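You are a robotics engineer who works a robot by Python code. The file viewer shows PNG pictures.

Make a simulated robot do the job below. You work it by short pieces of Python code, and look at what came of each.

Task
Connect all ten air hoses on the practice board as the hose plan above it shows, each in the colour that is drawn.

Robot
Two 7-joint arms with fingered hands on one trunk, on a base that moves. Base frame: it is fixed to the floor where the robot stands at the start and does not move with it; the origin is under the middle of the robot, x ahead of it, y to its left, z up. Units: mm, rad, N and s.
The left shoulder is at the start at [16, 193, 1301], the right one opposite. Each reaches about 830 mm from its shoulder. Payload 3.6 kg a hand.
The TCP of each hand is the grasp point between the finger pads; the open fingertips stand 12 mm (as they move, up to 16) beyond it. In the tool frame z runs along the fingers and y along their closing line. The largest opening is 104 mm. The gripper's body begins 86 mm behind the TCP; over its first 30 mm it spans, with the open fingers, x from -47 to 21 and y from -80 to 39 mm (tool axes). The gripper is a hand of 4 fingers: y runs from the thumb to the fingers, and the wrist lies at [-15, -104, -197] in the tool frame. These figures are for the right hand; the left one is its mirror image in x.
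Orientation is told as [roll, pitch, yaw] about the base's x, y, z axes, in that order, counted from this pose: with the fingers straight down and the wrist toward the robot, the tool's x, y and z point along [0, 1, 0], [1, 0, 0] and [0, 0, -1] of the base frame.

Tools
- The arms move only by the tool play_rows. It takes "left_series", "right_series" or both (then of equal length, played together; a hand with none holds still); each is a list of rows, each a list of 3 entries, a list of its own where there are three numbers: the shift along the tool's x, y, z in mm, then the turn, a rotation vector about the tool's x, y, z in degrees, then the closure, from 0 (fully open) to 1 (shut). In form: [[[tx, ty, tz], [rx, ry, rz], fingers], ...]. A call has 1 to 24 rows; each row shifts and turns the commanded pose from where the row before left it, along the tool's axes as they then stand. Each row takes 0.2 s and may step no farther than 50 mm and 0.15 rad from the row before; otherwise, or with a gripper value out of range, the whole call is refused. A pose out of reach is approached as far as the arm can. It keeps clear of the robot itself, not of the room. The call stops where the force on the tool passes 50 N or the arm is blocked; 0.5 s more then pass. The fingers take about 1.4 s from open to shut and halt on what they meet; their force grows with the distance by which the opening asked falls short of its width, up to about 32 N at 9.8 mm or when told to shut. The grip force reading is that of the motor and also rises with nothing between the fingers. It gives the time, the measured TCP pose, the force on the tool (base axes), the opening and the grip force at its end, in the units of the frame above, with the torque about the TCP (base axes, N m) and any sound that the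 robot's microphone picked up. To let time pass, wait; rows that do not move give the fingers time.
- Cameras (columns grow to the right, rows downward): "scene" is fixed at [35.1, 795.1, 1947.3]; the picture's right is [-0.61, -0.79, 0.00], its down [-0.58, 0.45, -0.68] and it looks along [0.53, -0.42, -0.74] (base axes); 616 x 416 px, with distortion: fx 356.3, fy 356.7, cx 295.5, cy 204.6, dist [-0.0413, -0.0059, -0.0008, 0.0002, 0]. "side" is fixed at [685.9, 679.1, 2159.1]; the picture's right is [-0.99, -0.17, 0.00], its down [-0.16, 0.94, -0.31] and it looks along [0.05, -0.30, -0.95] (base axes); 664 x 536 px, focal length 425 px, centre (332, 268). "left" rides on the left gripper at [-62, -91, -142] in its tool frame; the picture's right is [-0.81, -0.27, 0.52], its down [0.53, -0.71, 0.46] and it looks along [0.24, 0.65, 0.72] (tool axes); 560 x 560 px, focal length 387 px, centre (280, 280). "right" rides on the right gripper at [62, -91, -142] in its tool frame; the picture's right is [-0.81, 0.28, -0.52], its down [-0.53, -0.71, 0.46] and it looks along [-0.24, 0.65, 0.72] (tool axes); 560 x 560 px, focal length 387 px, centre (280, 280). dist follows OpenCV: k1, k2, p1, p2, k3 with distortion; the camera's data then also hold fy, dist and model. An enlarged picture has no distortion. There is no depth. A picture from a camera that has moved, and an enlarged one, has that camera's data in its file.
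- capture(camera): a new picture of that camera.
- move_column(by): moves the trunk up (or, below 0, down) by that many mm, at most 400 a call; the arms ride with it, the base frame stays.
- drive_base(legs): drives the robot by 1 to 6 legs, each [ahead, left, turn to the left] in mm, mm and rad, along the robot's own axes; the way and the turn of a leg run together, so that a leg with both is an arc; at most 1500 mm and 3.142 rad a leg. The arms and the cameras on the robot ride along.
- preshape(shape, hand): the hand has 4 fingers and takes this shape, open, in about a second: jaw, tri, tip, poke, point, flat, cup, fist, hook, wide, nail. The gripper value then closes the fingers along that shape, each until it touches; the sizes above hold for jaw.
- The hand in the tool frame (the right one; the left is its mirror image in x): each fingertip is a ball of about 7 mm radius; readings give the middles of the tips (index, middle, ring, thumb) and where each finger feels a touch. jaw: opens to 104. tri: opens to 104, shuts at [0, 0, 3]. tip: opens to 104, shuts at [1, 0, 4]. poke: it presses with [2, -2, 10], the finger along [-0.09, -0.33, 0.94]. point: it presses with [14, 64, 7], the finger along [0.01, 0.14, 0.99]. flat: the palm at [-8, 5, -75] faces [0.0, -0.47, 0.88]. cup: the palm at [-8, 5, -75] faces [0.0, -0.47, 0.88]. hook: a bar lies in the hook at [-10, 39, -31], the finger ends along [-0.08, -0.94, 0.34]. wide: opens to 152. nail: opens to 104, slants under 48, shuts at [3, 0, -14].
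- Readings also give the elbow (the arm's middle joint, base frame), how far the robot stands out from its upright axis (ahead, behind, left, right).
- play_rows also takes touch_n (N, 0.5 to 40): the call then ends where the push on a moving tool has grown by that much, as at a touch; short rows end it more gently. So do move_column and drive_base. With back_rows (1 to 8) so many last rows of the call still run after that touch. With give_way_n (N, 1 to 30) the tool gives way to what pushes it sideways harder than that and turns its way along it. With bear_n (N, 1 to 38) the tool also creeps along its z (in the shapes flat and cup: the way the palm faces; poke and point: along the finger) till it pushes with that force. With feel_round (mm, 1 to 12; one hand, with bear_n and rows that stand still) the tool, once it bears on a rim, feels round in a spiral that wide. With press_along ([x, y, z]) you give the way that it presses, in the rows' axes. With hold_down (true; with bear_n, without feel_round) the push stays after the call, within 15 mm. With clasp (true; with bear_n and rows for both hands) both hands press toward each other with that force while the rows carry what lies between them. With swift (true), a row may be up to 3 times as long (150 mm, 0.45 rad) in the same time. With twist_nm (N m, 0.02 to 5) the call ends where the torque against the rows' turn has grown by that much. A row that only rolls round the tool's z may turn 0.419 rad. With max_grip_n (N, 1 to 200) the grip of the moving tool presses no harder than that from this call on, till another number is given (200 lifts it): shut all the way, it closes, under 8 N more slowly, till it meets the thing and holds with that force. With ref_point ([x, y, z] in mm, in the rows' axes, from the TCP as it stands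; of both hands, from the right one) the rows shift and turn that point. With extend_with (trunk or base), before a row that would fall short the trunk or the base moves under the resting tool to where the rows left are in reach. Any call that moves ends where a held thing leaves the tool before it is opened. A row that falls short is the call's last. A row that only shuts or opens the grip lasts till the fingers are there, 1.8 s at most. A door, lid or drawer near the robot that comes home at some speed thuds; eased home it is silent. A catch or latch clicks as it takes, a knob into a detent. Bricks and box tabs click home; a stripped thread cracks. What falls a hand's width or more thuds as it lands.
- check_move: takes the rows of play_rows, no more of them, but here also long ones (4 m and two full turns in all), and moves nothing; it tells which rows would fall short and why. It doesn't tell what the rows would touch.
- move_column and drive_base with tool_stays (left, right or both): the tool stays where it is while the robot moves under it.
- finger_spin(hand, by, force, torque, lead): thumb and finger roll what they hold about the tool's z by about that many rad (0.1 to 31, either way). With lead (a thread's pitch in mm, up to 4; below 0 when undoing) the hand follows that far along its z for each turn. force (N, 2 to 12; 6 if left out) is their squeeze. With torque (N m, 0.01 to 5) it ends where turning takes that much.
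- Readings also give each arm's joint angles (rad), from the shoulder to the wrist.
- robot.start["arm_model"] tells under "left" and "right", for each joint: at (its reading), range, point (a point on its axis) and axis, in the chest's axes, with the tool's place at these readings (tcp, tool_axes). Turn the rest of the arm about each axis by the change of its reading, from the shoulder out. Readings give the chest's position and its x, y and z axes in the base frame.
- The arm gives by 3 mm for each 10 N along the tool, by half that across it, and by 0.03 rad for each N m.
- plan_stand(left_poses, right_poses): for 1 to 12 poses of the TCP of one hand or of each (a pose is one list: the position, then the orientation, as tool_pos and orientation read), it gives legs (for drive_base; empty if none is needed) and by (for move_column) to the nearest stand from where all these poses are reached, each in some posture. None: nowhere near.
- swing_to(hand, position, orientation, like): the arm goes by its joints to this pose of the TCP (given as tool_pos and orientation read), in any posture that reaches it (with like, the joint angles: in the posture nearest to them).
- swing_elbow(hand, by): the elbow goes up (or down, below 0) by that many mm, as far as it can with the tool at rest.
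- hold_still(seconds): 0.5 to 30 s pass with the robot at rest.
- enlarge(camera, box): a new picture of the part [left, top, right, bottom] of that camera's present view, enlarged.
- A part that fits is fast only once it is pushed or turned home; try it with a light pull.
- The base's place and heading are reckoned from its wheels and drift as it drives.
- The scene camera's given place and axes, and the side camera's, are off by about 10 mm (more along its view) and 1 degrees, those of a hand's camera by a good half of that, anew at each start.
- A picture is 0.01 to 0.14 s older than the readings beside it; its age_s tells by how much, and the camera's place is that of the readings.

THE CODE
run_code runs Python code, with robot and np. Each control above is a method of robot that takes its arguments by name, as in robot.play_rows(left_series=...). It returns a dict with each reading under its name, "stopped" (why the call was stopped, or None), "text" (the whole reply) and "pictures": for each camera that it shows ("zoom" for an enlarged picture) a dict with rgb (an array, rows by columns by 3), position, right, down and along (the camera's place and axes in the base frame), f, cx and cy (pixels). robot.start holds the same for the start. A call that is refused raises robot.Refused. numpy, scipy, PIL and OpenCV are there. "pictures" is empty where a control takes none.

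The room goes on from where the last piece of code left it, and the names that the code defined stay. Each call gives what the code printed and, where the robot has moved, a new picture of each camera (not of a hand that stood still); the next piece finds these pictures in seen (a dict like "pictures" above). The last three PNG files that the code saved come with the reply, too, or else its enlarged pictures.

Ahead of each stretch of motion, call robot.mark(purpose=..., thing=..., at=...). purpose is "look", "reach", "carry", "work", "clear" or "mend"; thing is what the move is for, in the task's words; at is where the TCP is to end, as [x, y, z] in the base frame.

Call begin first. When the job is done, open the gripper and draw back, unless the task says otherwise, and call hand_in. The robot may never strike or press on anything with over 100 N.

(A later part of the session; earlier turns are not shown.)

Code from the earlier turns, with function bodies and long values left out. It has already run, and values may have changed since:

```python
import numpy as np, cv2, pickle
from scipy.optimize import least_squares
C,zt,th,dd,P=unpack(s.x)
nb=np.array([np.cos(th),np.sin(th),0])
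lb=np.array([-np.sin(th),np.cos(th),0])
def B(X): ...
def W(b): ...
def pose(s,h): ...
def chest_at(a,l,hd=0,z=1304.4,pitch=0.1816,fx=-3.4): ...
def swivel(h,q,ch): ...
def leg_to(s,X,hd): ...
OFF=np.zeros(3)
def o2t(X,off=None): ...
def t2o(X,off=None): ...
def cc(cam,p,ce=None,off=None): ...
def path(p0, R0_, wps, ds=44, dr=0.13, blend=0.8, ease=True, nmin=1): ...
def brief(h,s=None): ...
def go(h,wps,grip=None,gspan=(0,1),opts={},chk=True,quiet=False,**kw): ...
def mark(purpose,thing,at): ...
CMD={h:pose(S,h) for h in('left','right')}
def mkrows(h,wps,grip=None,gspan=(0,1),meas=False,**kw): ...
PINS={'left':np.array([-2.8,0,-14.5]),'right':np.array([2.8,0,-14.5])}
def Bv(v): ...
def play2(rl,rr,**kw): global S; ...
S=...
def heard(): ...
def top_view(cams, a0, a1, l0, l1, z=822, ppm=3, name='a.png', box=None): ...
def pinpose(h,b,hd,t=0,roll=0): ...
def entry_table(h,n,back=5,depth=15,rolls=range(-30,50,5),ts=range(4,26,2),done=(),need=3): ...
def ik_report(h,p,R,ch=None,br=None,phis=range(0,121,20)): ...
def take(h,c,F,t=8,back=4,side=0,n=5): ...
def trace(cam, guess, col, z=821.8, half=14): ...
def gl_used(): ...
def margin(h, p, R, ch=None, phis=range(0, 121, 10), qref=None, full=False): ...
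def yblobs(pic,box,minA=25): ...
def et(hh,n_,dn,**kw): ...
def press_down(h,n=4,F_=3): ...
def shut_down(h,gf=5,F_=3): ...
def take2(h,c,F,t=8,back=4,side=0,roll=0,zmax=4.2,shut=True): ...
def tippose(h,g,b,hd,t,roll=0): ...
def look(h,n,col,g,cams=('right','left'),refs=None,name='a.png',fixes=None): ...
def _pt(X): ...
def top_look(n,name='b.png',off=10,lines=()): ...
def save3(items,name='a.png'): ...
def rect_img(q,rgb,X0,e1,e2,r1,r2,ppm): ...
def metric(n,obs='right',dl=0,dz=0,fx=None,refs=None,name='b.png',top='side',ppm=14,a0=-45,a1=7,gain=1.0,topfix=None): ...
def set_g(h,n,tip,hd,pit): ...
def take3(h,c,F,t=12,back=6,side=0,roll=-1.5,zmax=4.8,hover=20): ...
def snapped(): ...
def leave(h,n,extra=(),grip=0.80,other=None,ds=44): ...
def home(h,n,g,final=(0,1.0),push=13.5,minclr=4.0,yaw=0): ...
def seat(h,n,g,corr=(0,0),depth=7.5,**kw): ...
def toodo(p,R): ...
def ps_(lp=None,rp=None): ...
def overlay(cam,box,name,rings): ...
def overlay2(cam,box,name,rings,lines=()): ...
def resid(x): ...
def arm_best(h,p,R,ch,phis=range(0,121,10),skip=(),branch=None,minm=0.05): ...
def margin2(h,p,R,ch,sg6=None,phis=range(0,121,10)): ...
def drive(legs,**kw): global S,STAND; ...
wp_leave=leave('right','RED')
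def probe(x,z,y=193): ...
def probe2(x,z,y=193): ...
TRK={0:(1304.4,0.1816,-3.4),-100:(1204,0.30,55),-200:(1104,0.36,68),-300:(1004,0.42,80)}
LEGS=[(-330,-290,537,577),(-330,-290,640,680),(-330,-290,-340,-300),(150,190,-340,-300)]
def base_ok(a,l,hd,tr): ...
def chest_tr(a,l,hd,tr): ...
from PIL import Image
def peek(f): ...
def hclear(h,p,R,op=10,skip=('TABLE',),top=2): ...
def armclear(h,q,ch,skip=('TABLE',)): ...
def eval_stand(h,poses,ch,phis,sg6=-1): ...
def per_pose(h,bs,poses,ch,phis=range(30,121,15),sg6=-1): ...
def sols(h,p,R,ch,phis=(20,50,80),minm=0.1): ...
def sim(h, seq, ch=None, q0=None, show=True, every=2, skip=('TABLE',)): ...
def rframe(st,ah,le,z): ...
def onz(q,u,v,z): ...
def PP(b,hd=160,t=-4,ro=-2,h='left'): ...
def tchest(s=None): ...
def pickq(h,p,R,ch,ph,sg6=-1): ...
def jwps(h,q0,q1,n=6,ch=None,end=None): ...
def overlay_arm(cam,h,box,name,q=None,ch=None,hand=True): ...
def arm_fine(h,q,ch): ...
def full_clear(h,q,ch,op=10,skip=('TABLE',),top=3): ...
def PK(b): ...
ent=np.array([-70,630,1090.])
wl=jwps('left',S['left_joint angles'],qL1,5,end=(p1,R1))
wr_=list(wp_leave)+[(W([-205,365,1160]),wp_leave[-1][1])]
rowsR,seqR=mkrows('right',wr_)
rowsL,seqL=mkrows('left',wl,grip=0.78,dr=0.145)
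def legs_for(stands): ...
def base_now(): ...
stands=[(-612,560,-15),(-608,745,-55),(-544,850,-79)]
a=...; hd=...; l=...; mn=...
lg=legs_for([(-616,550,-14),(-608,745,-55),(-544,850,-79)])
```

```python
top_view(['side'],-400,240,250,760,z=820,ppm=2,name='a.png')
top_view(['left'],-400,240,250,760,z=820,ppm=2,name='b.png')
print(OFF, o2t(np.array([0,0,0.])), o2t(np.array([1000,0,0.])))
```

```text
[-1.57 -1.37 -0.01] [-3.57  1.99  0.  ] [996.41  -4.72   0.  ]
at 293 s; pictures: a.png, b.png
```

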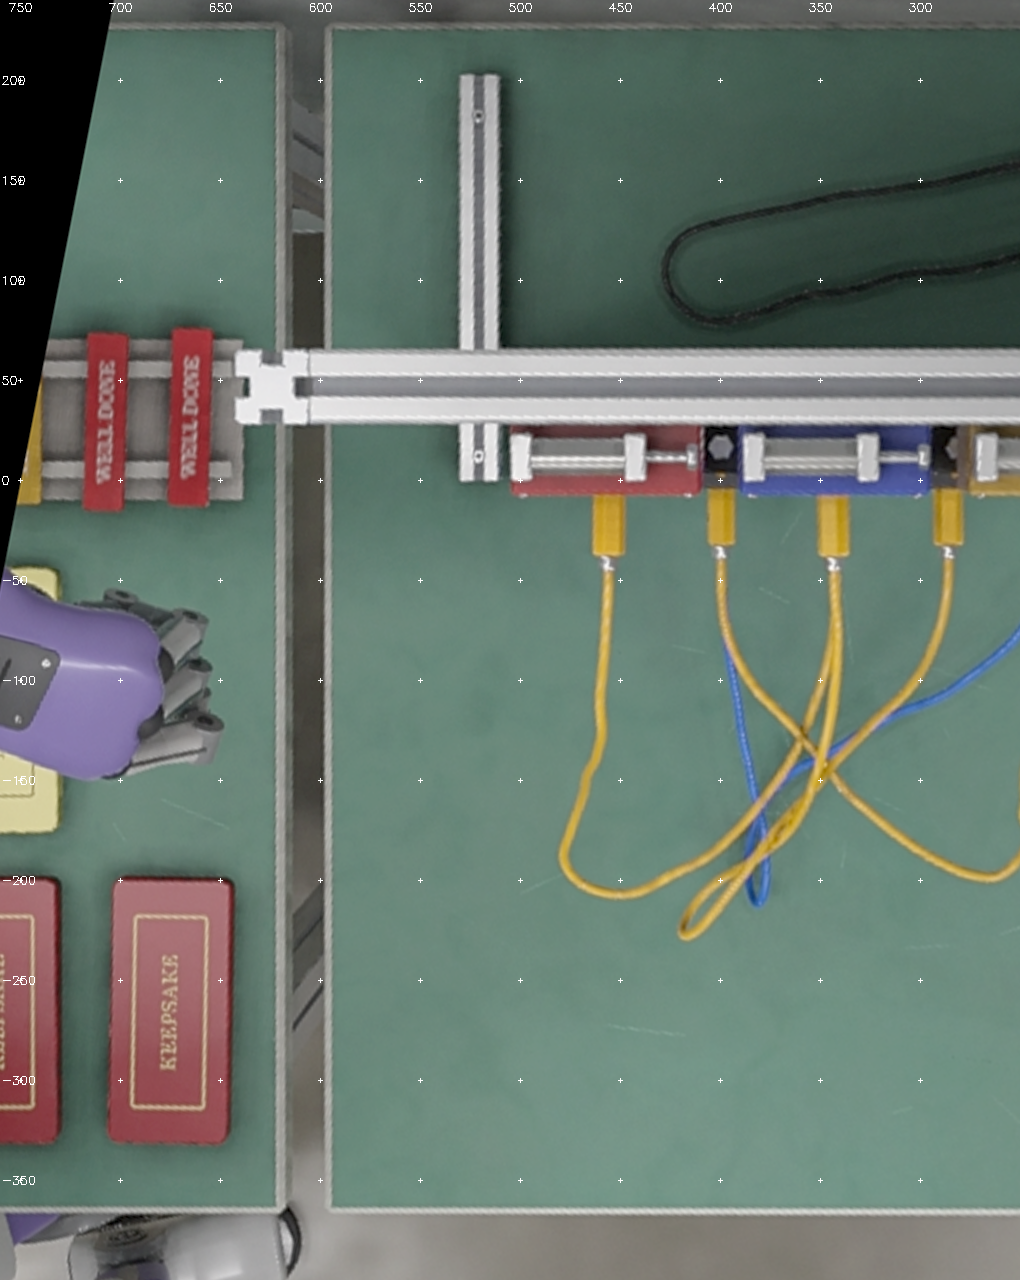

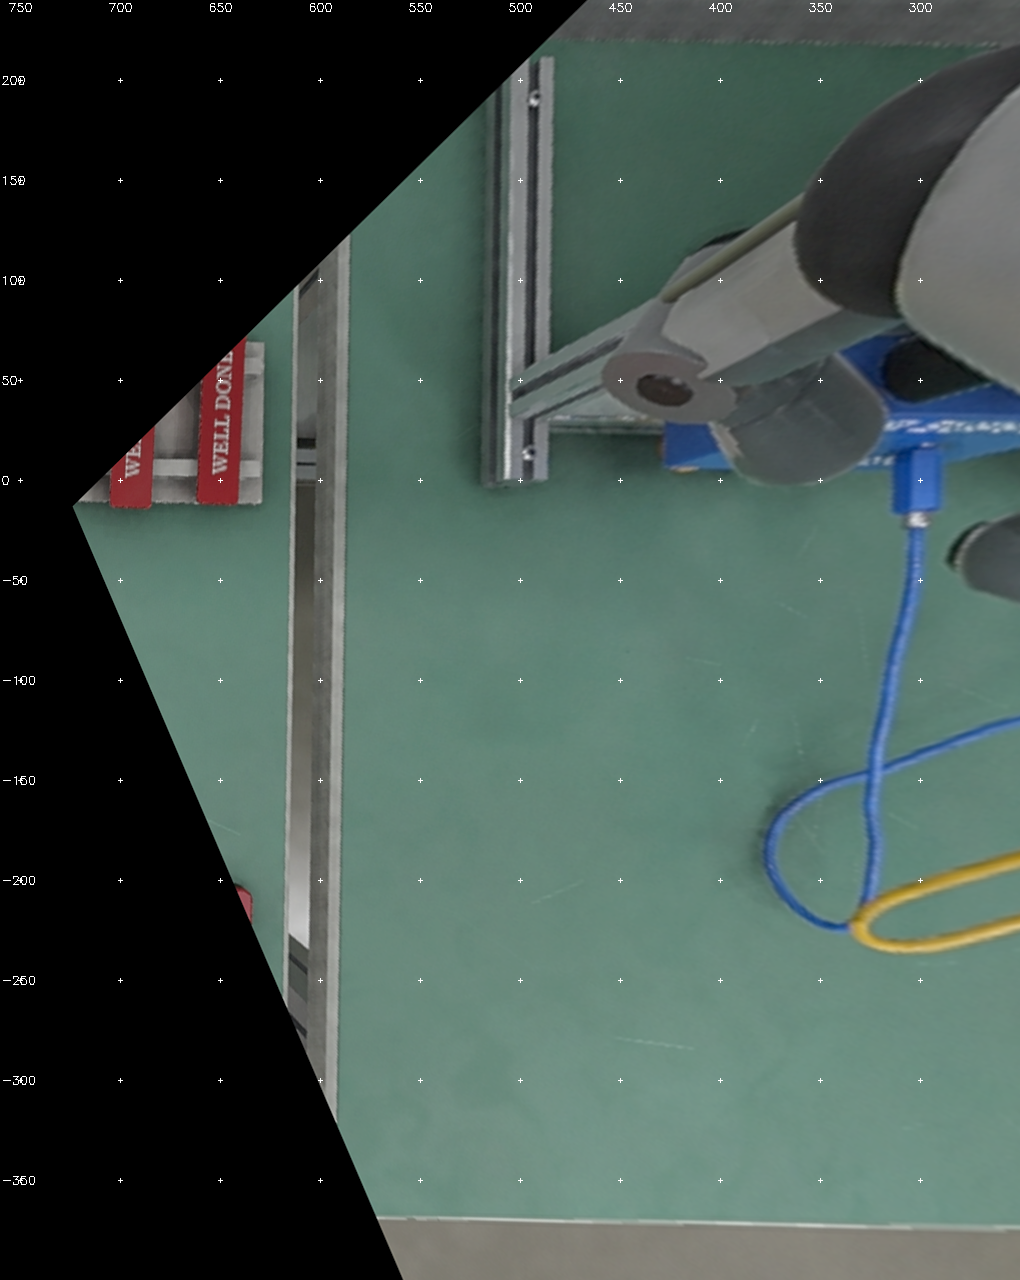

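```python
def fix_off(pairs):
    # pairs: [(seen (a,l), true (a,l))] in board coordinates
    Xo=[t2o(W([s[0],s[1],820])) for s,t in pairs]; Xt=[W([t[0],t[1],820]) for s,t in pairs]
    r=least_squares(lambda x: np.concatenate([(o2t(o,off=x)-t)[:2] for o,t in zip(Xo,Xt)]),np.array(OFF,float),x_scale=[1,1,0.001])
    OFF[:]=r.x; print('OFF',r.x.round(4).tolist(),'res',r.fun.round(1).tolist())
print(type(OFF))
fix_off([((-11.5,629.5),(-9.5,639)),((68.5,628),(70.3,638.5)),((-278.5,451),(-272.5,456.5)),((-284,414),(-278,418.5)),((219,400),(224.5,411.5)),((-371.5,260),(-364,263.5)),((100,585.5),(103,594.5))])
print(base_now()); brief('left')
top_view(['left'],-400,240,250,760,z=820,ppm=2,name='b.png')
```

```text
<class 'numpy.ndarray'>
OFF [5.934, 6.5942, 0.0073] res [0.7, -0.6, 0.9, -0.4, -0.8, -0.9, -0.6, 0.2, 0.0, 0.4, 0.1, 0.2, -0.4, 1.2]
(np.float64(-544.6), np.float64(854.7), -77.8)
left t 293.2 tcp [ -64.06  638.38 1076.4 ] F(a,l,z) [0.52 0.88 0.4 ] w 22.7 gf 0.0 tips [-3.6, 19.2, -13.6] [-2.9, -19.2, -15.0] q [-0.34  0.93  0.91  2.1   1.5  -1.39 -0.73] el [-111.  998. 1144.] stopped: None
   | stops so far: 1
at 293 s; pictures: b.png
```

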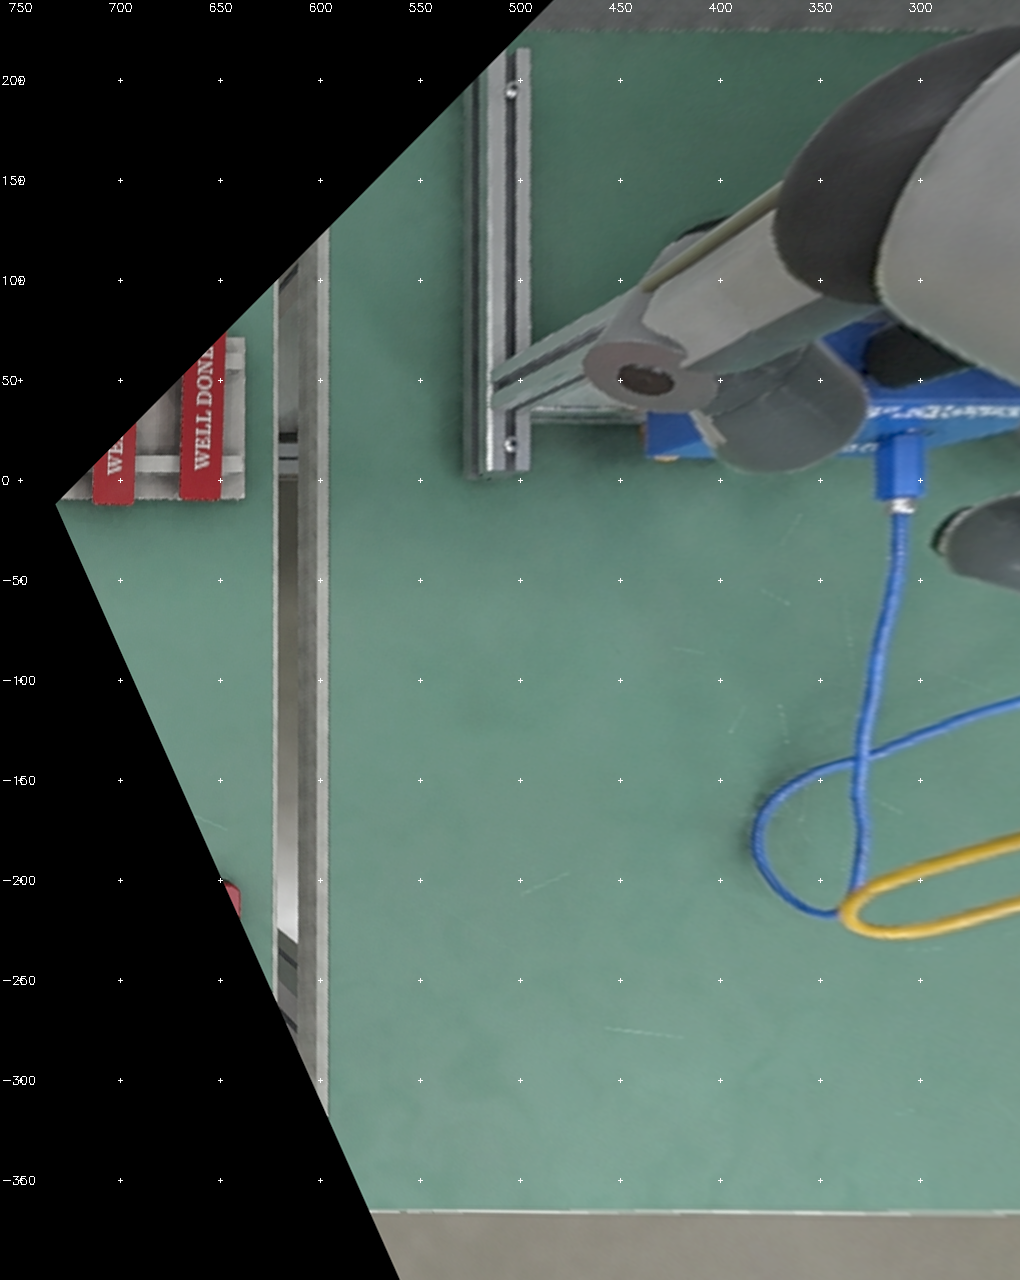

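```python
r=robot.enlarge(camera='right',box=[0,420,420,560]); pz=r['pictures']['zoom']; Image.fromarray(pz['rgb']).save('a.png')
qr=cc('right',robot.capture(camera='right')['pictures']['right'])
for nm_,uv in (('leg1',(147,512)),('leg2',(166,540)),('toeR',(268,476)),('toeL',(232,542))):
    print(nm_,B(onz(qr,*uv,0)).round())
r=robot.enlarge(camera='side',box=[450,420,610,536]); Image.fromarray(r['pictures']['zoom']['rgb']).save('b.png')
ch=tchest()
wp_in=[PK((40,636,1085)),PK((104,604,1080)),PK((116,530,1080))]
rows,seq=mkrows('left',wp_in,ds=36); qs=sim('left',seq,every=1)
ch1=chest_tr(*base_now(),-200)
seq2=[PK((116,530,1080-20*k)) for k in range(1,11)]
q=qs[-1]
for k,ps in enumerate(seq2):
    f_=(k+1)/10; a_=np.interp(f_,[0,.5,1],[0,1,2]); z_,pi_,fx_=[np.interp(f_,[0,.5,1],[TRK[0][i],TRK[-100][i],TRK[-200][i]]) for i in range(3)]
    q=sim('left',[ps],chest_at(*base_now(),z=z_,pitch=pi_,fx=fx_),q,show=(k%3==0))[-1]
seq3=path(*PK((116,530,880)),[PK((116,430,870)),PK((116,423.5,830))]); qs3=sim('left',seq3,ch1,q,every=1)
```

```text
leg1 [-330.  548.    0.]
leg2 [-322.  640.    0.]
toeR [-637.  739.    0.]
toeL [-442.  783.    0.]
   0 [ -48.  638. 1076.] [-0.33  0.95  0.9   2.04  1.52 -1.39 -0.78] e 0.0 [(89.9, 'PANEL', 'rPIP')] el [-106.  998. 1148.]
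   1 [ -15.  636. 1074.] [-0.3   0.99  0.89  1.91  1.56 -1.39 -0.88] e 0.0 [(70.1, 'PANEL', 'rPIP')] el [ -98.  990. 1155.]
   2 [  17.  634. 1073.] [-0.27  1.04  0.86  1.76  1.6  -1.39 -0.98] e 0.0 [(60.4, 'PANEL', 'rPIP')] el [ -89.  980. 1166.]
   3 [  49.  629. 1071.] [-0.22  1.11  0.8   1.61  1.64 -1.37 -1.08] e 0.0 [(52.7, 'PANEL', 'iPIP')] el [ -78.  968. 1179.]
   4 [  78.  616. 1069.] [-0.13  1.2   0.67  1.43  1.71 -1.33 -1.17] e 0.0 [(38.9, 'PANEL', 'iPIP')] el [ -65.  949. 1200.]
   5 [ 104.  599. 1067.] [ 0.02  1.32  0.4   1.25  1.84 -1.25 -1.27] e 0.0 [(30.1, 'PANEL', 'iPIP')] el [ -52.  927. 1228.]
   6 [ 114.  570. 1066.] [ 0.49  1.38 -0.14  1.12  1.93 -1.2  -1.32] e 0.0 [(24.9, 'PANEL', 'iPIP')] el [ -45.  898. 1246.]
   7 [ 119.  538. 1066.] [ 0.83  1.24 -0.29  0.98  1.74 -1.3  -1.32] e 0.0 [(30.1, 'PANEL', 'iPIP')] el [ -49.  855. 1226.]
   8 [ 121.  527. 1066.] [ 0.92  1.2  -0.32  0.92  1.69 -1.33 -1.33] e 0.0 [(31.9, 'PANEL', 'iPIP')] el [ -52.  839. 1224.]
   0 [ 121.  527. 1046.] [ 0.83  1.24 -0.29  0.98  1.74 -1.29 -1.31] e 0.0 [(31.9, 'PANEL', 'iPIP')] el [ -46.  845. 1208.]
   0 [121. 526. 986.] [ 0.53  1.4  -0.13  1.14  1.95 -1.18 -1.31] e 0.1 [(31.9, 'PANEL', 'iPIP')] el [ -35.  857. 1170.]
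   0 [121. 526. 926.] [ 0.13  1.48  0.19  1.2   2.09 -1.1  -1.34] e 0.0 [(31.9, 'PANEL', 'iPIP')] el [ -31.  861. 1129.]
   0 [121. 527. 866.] [ 0.07  1.43  0.36  1.23  2.01 -1.15 -1.31] e 0.0 [(31.4, 'FOOTL', 'th')] el [ -31.  860. 1056.]
   0 [121. 508. 865.] [ 0.46  1.47 -0.1   1.19  2.08 -1.09 -1.33] e 0.0 [(27.7, 'FOOTL', 'th')] el [ -28.  845. 1067.]
   1 [121. 472. 861.] [ 0.88  1.29 -0.27  1.08  1.8  -1.23 -1.27] e 0.0 [(27.5, 'FOOTL', 'thIP')] el [ -32.  804. 1029.]
   2 [121. 438. 854.] [ 1.09  1.16 -0.35  0.95  1.66 -1.28 -1.28] e 0.0 [(31.9, 'PANEL', 'iPIP')] el [ -39.  764. 1016.]
   3 [121. 422. 829.] [ 1.14  1.09 -0.38  0.86  1.62 -1.26 -1.34] e 0.0 [(28.0, 'PANEL', 'fore')] el [ -46.  743. 1006.]
   4 [121. 420. 816.] [ 1.14  1.07 -0.38  0.82  1.62 -1.24 -1.37] e 0.0 [(25.3, 'PANEL', 'fore')] el [ -48.  738. 1002.]
at 293 s; pictures: a.png, b.png
```

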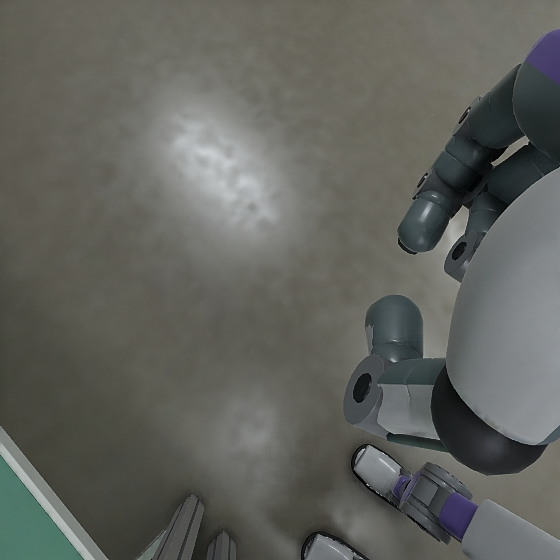

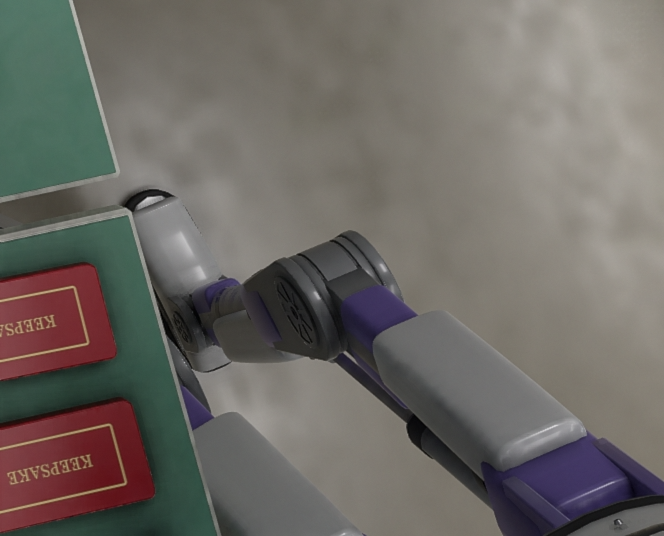

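```python
pz=robot.enlarge(camera='side',box=[450,420,610,536])['pictures']['zoom']; qz=cc('side',pz)
a_,l_,hd_=base_now(); f_=np.array([np.cos(np.radians(hd_)),np.sin(np.radians(hd_)),0]); s_=np.array([-f_[1],f_[0],0]); o_=np.array([a_,l_,0])
def on_lat(q,u,v,lat):
    d=Bv(np.array(q['along'])+(u-q['cx'])/q['f']*np.array(q['right'])+(v-q['cy'])/q['f']*np.array(q['down'])); P=B(np.array(q['position']))
    t=(lat-(P-o_)@s_)/(d@s_); X=P+t*d; return round((X-o_)@f_),round(X[2])
for nm_,uv,lats in (('knee inner cap',(292,312),(-50,-60,-70)),('knee outer',(372,262),(-130,-140,-150)),('ankle inner cap',(183,327),(-50,-60,-70)),('toe',(145,195),(-90,-100,-110))):
    print(nm_,[on_lat(qz,*uv,x) for x in lats])
```

```text
knee inner cap [(524, 942), (523, 918), (522, 894)]
knee outer [(567, 862), (567, 840), (567, 818)]
ankle inner cap [(487, 770), (485, 743), (484, 716)]
toe [(565, 531), (565, 502), (565, 473)]
at 293 s; pictures: 1256_zoom.png
```

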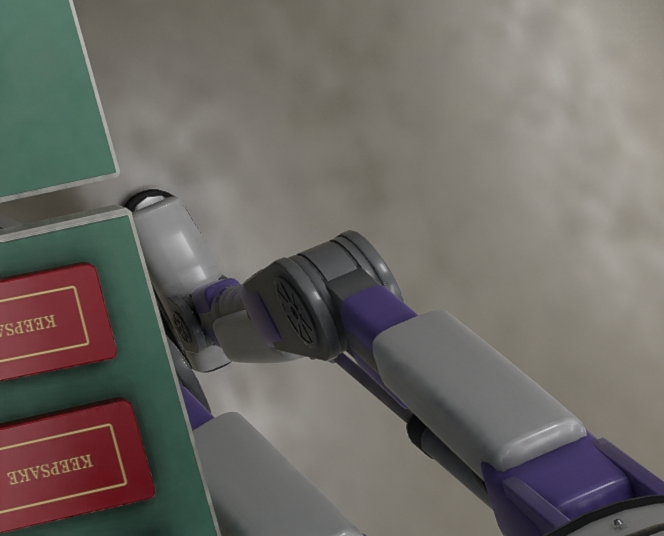

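```python
print({k:(np.round(v,2).tolist() if k!='rgb' else v.shape) for k,v in pz.items() if k in('f','cx','cy','along','right','rgb','position')})
ps=robot.capture(camera='side')['pictures']['side']; qs_=cc('side',ps)
print({k:(np.round(v,2).tolist()) for k,v in qs_.items() if k in('f','cx','cy','along','right','position')})
print({k:(np.round(v,2).tolist()) for k,v in qz.items() if k in('f','cx','cy','along','right','position')})
sc=pz['f']/ps['f']
for nm_,uv,lats in (('knee inner cap',(292,312),(-50,-60,-70)),('knee outer',(372,262),(-130,-140,-150)),('ankle inner cap',(183,327),(-50,-60,-70)),('toe',(145,195),(-90,-100,-110))):
    u=(uv[0]-pz['cx'])/sc+ps['cx']; v=(uv[1]-pz['cy'])/sc+ps['cy']
    print(nm_,round(u),round(v),[on_lat(qs_,u,v,x) for x in lats], B(onz(qs_,u,v,0)).round())
```

```text
{'position': [685.9, 679.1, 2159.1], 'right': [-0.99, -0.17, 0.0], 'along': [0.05, -0.3, -0.95], 'f': 1762.8, 'cx': -489.7, 'cy': -576.2, 'rgb': (536, 664, 3)}
{'position': [685.21, 679.79, 2156.1], 'right': [-0.99, -0.16, -0.0], 'along': [0.05, -0.31, -0.95], 'f': 424.8, 'cx': 332.0, 'cy': 268.0}
{'position': [685.21, 679.79, 2156.1], 'right': [-0.99, -0.16, -0.0], 'along': [0.05, -0.31, -0.95], 'f': 1762.8, 'cx': -489.7, 'cy': -576.2}
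knee inner cap 520 482 [(524, 942), (523, 918), (522, 894)] [-750.  884.    0.]
knee outer 540 470 [(567, 862), (567, 840), (567, 818)] [-853.  853.    0.]
ankle inner cap 494 486 [(487, 770), (485, 743), (484, 716)] [-627.  876.    0.]
toe 485 454 [(565, 531), (565, 502), (565, 473)] [-627.  739.    0.]
at 293 s; pictures: none, as the robot has not moved
```

```python
print(Bv([1,0,0]),nb)
def vB(v): return np.array([v@nb,v@lb,v[2]])
def on_lat(q,u,v,lat):
    d=vB(np.array(q['along'])+(u-q['cx'])/q['f']*np.array(q['right'])+(v-q['cy'])/q['f']*np.array(q['down'])); P=B(np.array(q['position']))
    t=(lat-(P-o_)@s_)/(d@s_); X=P+t*d; return round((X-o_)@f_),round(X[2])
for nm_,uv,lats in (('knee inner cap',(292,312),(-50,-60,-70)),('knee outer',(372,262),(-130,-140,-150)),('ankle inner cap',(183,327),(-50,-60,-70)),('toe',(145,195),(-90,-100,-110))):
    print(nm_,[on_lat(qz,*uv,x) for x in lats])
```

```text
[0.94 0.34 0.  ] [0.94 0.34 0.  ]
knee inner cap [(67, 474), (57, 441), (48, 408)]
knee outer [(77, 485), (69, 457), (60, 429)]
ankle inner cap [(-9, 106), (-20, 66), (-31, 26)]
toe [(107, 55), (99, 17), (91, -21)]
at 293 s; pictures: none, as the robot has not moved
```

```python
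mark('reach','black hose behind the board',PK((116,423.5,830))[0])
wp_in=[PK((40,640,1085)),PK((110,608,1080)),PK((118,530,1080))]
go('left',wp_in,opts=dict(ds=32))
print(B(np.array(S['left_elbow'])).round(),full_clear('left',np.array(S['left_joint angles']),tchest()))
overlay_arm('side','left',[220,360,420,536],'a.png')
```

```text
left t 295.5 tcp [ 123.18  528.79 1068.6 ] F(a,l,z) [ 0.24 -0.51  0.  ] w 22.7 gf 0.0 tips [-3.6, 19.2, -13.6] [-2.9, -19.2, -15.0] q [ 0.9   1.13 -0.15  0.91  1.54 -1.41 -1.33] el [ -54.  832. 1213.] stopped: None
   | left joints allow a turn about the tool's z of: [0.349, -2.967] | stops so far: 1
   rows 8 err [-0.3  2.3  2.2] [-0.08  0.1  -0.03]
[ -57.  826. 1213.] [(33.8, 'PANEL', 'iPIP'), (34.5, 'WALL', 'wrist'), (52.1, 'RED', 'iPIP')]
at 295 s; pictures: scene, left, side, a.png
```

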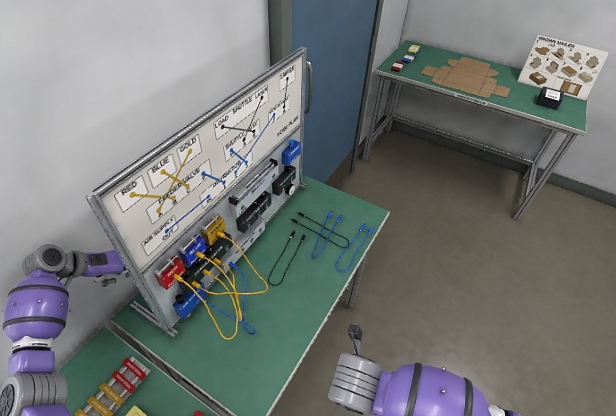

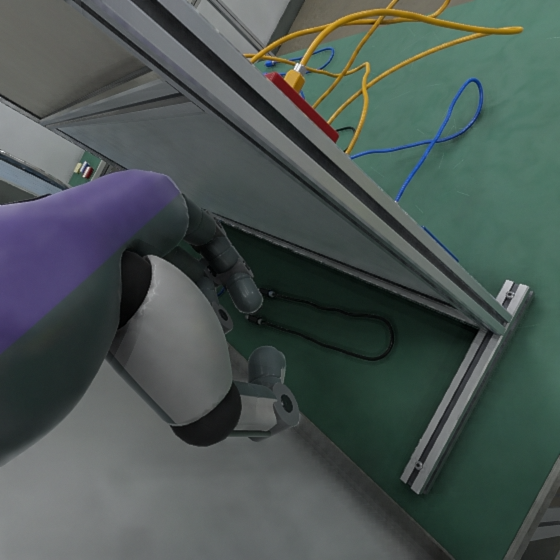

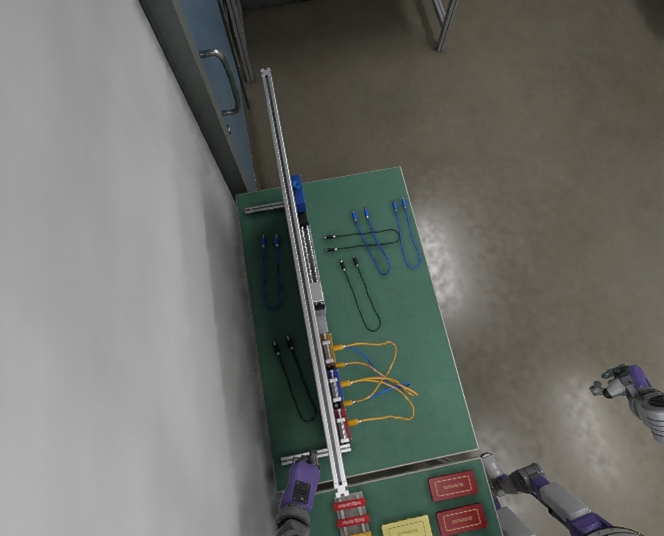

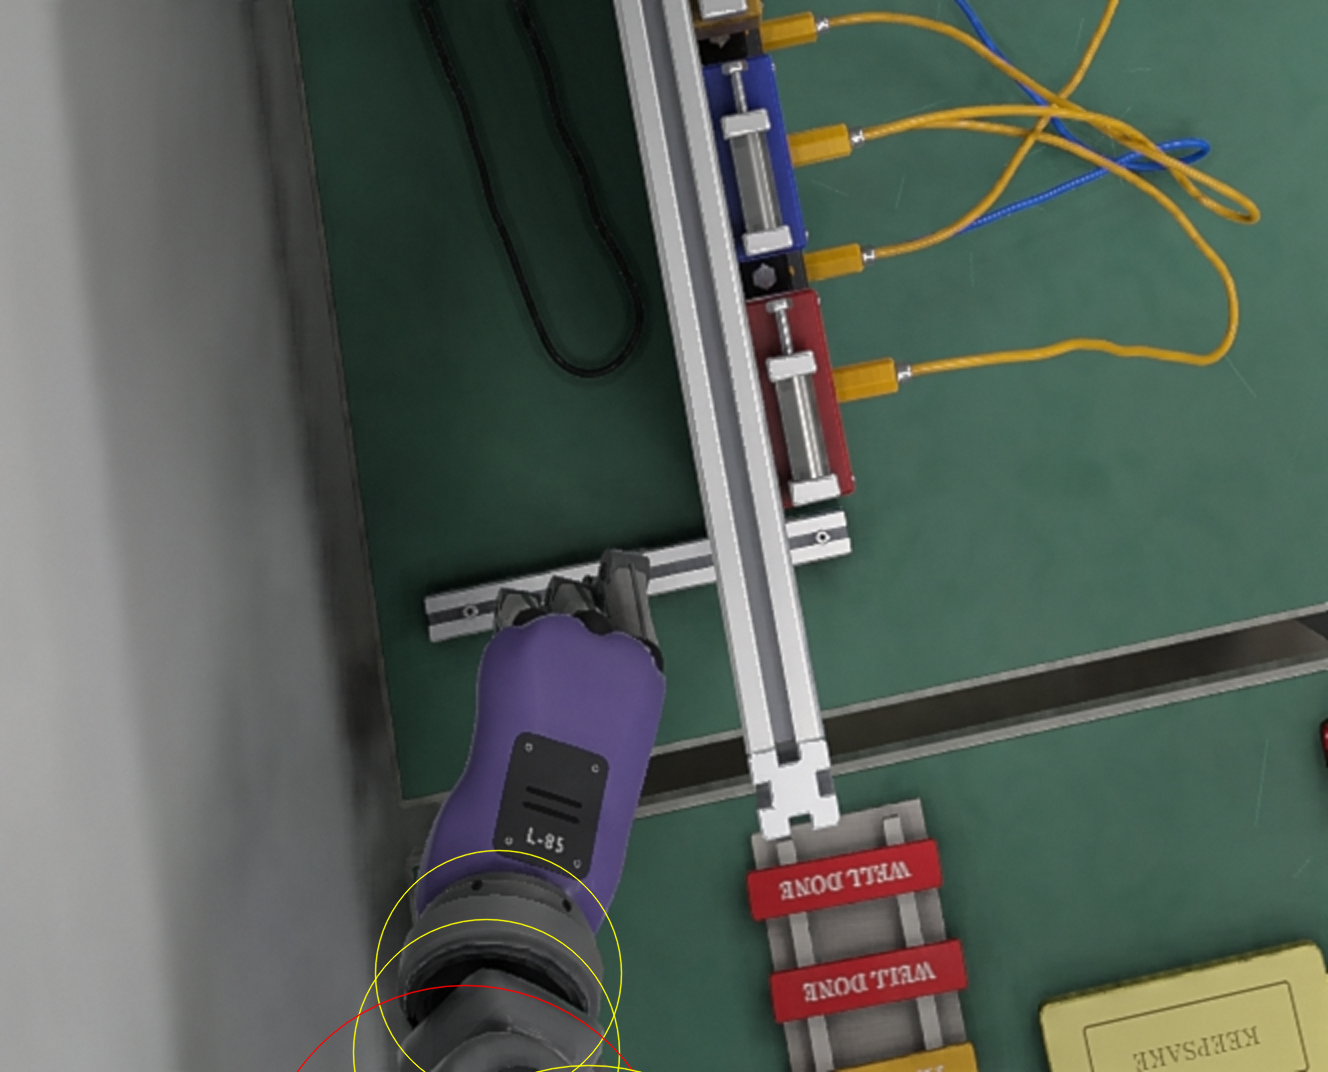

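```python
def column(by,**kw):
    global S
    S=robot.move_column(by=by,**kw)
    for hh in ('left','right'): CMD[hh]=pose(S,hh)
    print('stopped',S['stopped'],'chest',B(tchest()[0]).round(1),'pitch',round(float(-tchest()[1][2,0]),3),S['trunk travel left (down, up)'],S['stands out'])
print(CMD['left'][0],pose(S,'left')[0])
column(-195); brief('left'); brief('right')
print(np.degrees(swivel('left',np.array(S['left_joint angles']),tchest())),full_clear('left',np.array(S['left_joint angles']),tchest()))
top_view(['left'],40,240,330,560,ppm=5,name='a.png')
```

```text
[ 733.65  818.86 1066.42] [ 733.4  821.2 1068.6]
stopped None chest [-531.6  790.7 1106.1] pitch 0.544 [-324.0, 213.0] [506.0, 279.0, 700.0, 419.0]
left t 298.5 tcp [124.41 527.19 871.8 ] F(a,l,z) [ 0.73  0.27 -0.5 ] w 22.7 gf 0.1 tips [-3.6, 19.2, -13.6] [-2.9, -19.2, -15.0] q [ 0.76  1.15  0.39  1.2   1.54 -1.48 -1.25] el [-48. 828. 984.] stopped: None
   | stops so far: 1
right t 298.5 tcp [-571.36  462.43  967.7 ] F(a,l,z) [-0.3  -0.85 -0.8 ] w 19.5 gf 0.1 tips [3.7, 16.9, -13.6] [3.4, -17.5, -14.4] q [ 2.36  0.64 -1.44  2.39 -1.45  2.01  0.06] el [-823.  444. 1157.] stopped: None
   | stops so far: 1
49.891561493367874 [(33.9, 'WALL', 'wrist'), (35.6, 'PANEL', 'iPIP'), (37.8, 'FOOTL', 'th')]
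at 299 s; pictures: scene, right, left, side, a.png
```

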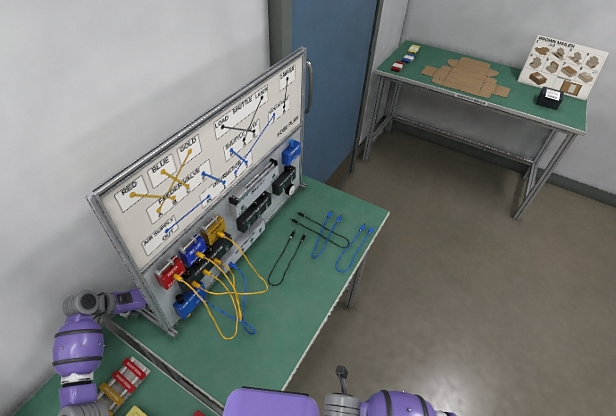

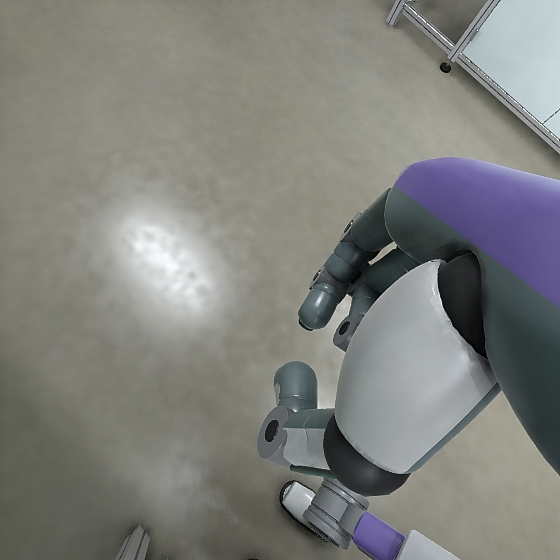

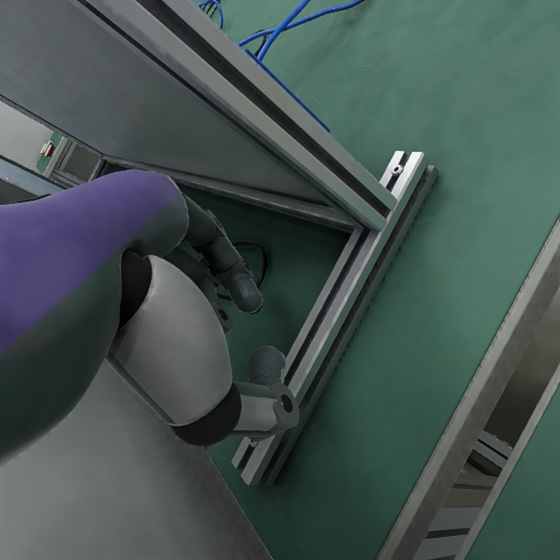

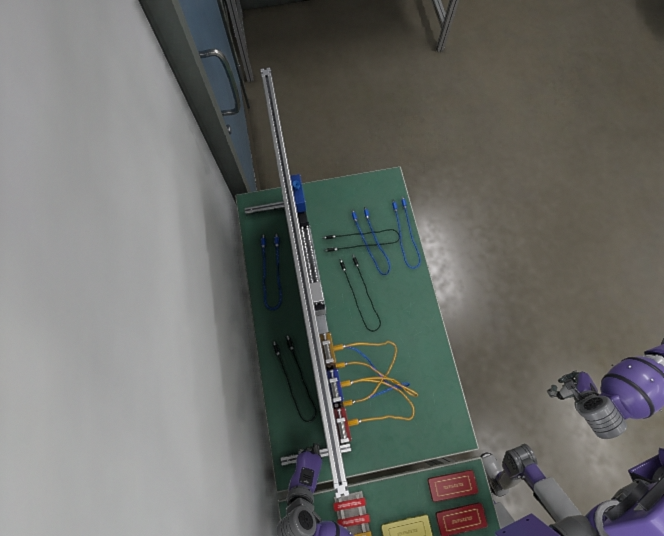

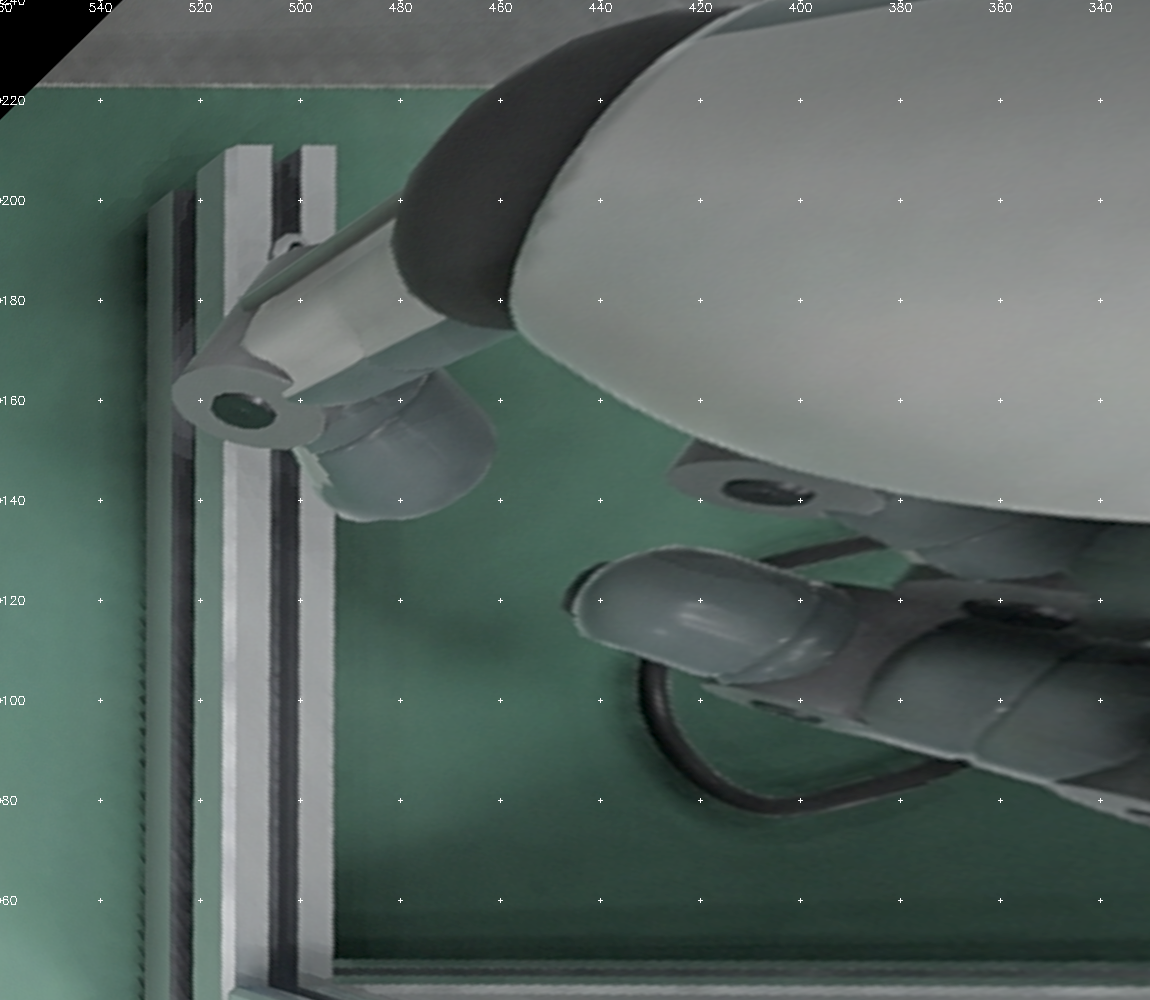

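```python
TRK[-200]=(1106,0.575,65); TRK[-150]=(1155,0.49,55); TRK[-100]=(1204,0.40,42); TRK[-300]=(1004,0.72,85)
GP=(115,425.5)
rows,seq=mkrows('left',[PK((117,445,878)),PK((GP[0],GP[1],850))],ds=30); qs=sim('left',seq+[PK((GP[0],GP[1],828))],every=1)
print(full_clear('left',qs[-1],tchest(),top=5))
print(PINS)
```

```text
0 [124. 515. 871.] [ 0.83  1.15  0.3   1.17  1.53 -1.46 -1.25] e 0.0 [(33.9, 'FOOTL', 'th')] el [-46. 820. 987.]
   1 [123. 490. 869.] [ 1.    1.14  0.15  1.1   1.51 -1.44 -1.25] e 0.0 [(31.8, 'FOOTL', 'th')] el [-45. 798. 991.]
   2 [122. 466. 866.] [ 1.15  1.1   0.02  1.03  1.46 -1.44 -1.27] e 0.0 [(33.5, 'FOOTL', 'thIP')] el [-47. 774. 993.]
   3 [121. 443. 861.] [ 1.28  1.05 -0.06  0.94  1.41 -1.43 -1.29] e 0.0 [(32.7, 'PANEL', 'iPIP')] el [-51. 750. 994.]
   4 [120. 427. 843.] [ 1.34  1.   -0.1   0.86  1.37 -1.4  -1.33] e 0.0 [(25.2, 'PANEL', 'fore')] el [-56. 734. 991.]
   5 [120. 422. 836.] [ 1.35  0.98 -0.11  0.84  1.36 -1.39 -1.34] e 0.0 [(20.7, 'PANEL', 'fore')] el [-58. 728. 990.]
   6 [120. 422. 814.] [ 1.33  0.96 -0.11  0.8   1.37 -1.35 -1.38] e 0.0 [(19.8, 'PANEL', 'fore')] el [-61. 727. 982.]
[(19.8, 'PANEL', 'fore'), (28.7, 'FOOTL', 'thb'), (38.0, 'WALL', 'wrist'), (48.4, 'AIR', 'palm'), (60.3, 'BOXES', 'elbow')]
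{'left': array([ -2.8,   0. , -14.5]), 'right': array([  2.8,   0. , -14.5])}
at 299 s; pictures: none, as the robot has not moved
```

```python
def PK(b): return PP(b,150,-14,-3)
go('left',[PK((117,448,878)),PK((GP[0],GP[1],848))],opts=dict(ds=26))
print(np.degrees(swivel('left',np.array(S['left_joint angles']),tchest())),full_clear('left',np.array(S['left_joint angles']),tchest()))
top_view(['left'],60,170,370,480,ppm=9,name='a.png')
overlay_arm('side','left',[220,360,420,536],'b.png')
```

```text
left t 299.8 tcp [118.56 422.73 834.5 ] F(a,l,z) [-0.92 -0.2  -0.1 ] w 22.7 gf 0.0 tips [-3.6, 19.2, -13.6] [-2.9, -19.2, -15.0] q [ 1.29  0.98 -0.07  0.91  1.36 -1.36 -1.33] el [-59. 738. 982.] stopped: None
   | left joints allow a turn about the tool's z of: [0.349, -3.316] | stops so far: 1
   rows 4 err [-1.7  0.4 -0.1] [ 0.22  0.15 -0.15]
42.65996718706137 [(21.1, 'PANEL', 'fore'), (38.9, 'FOOTL', 'thb'), (44.8, 'AIR', 'palm')]
at 300 s; pictures: scene, left, side, a.png, b.png
```

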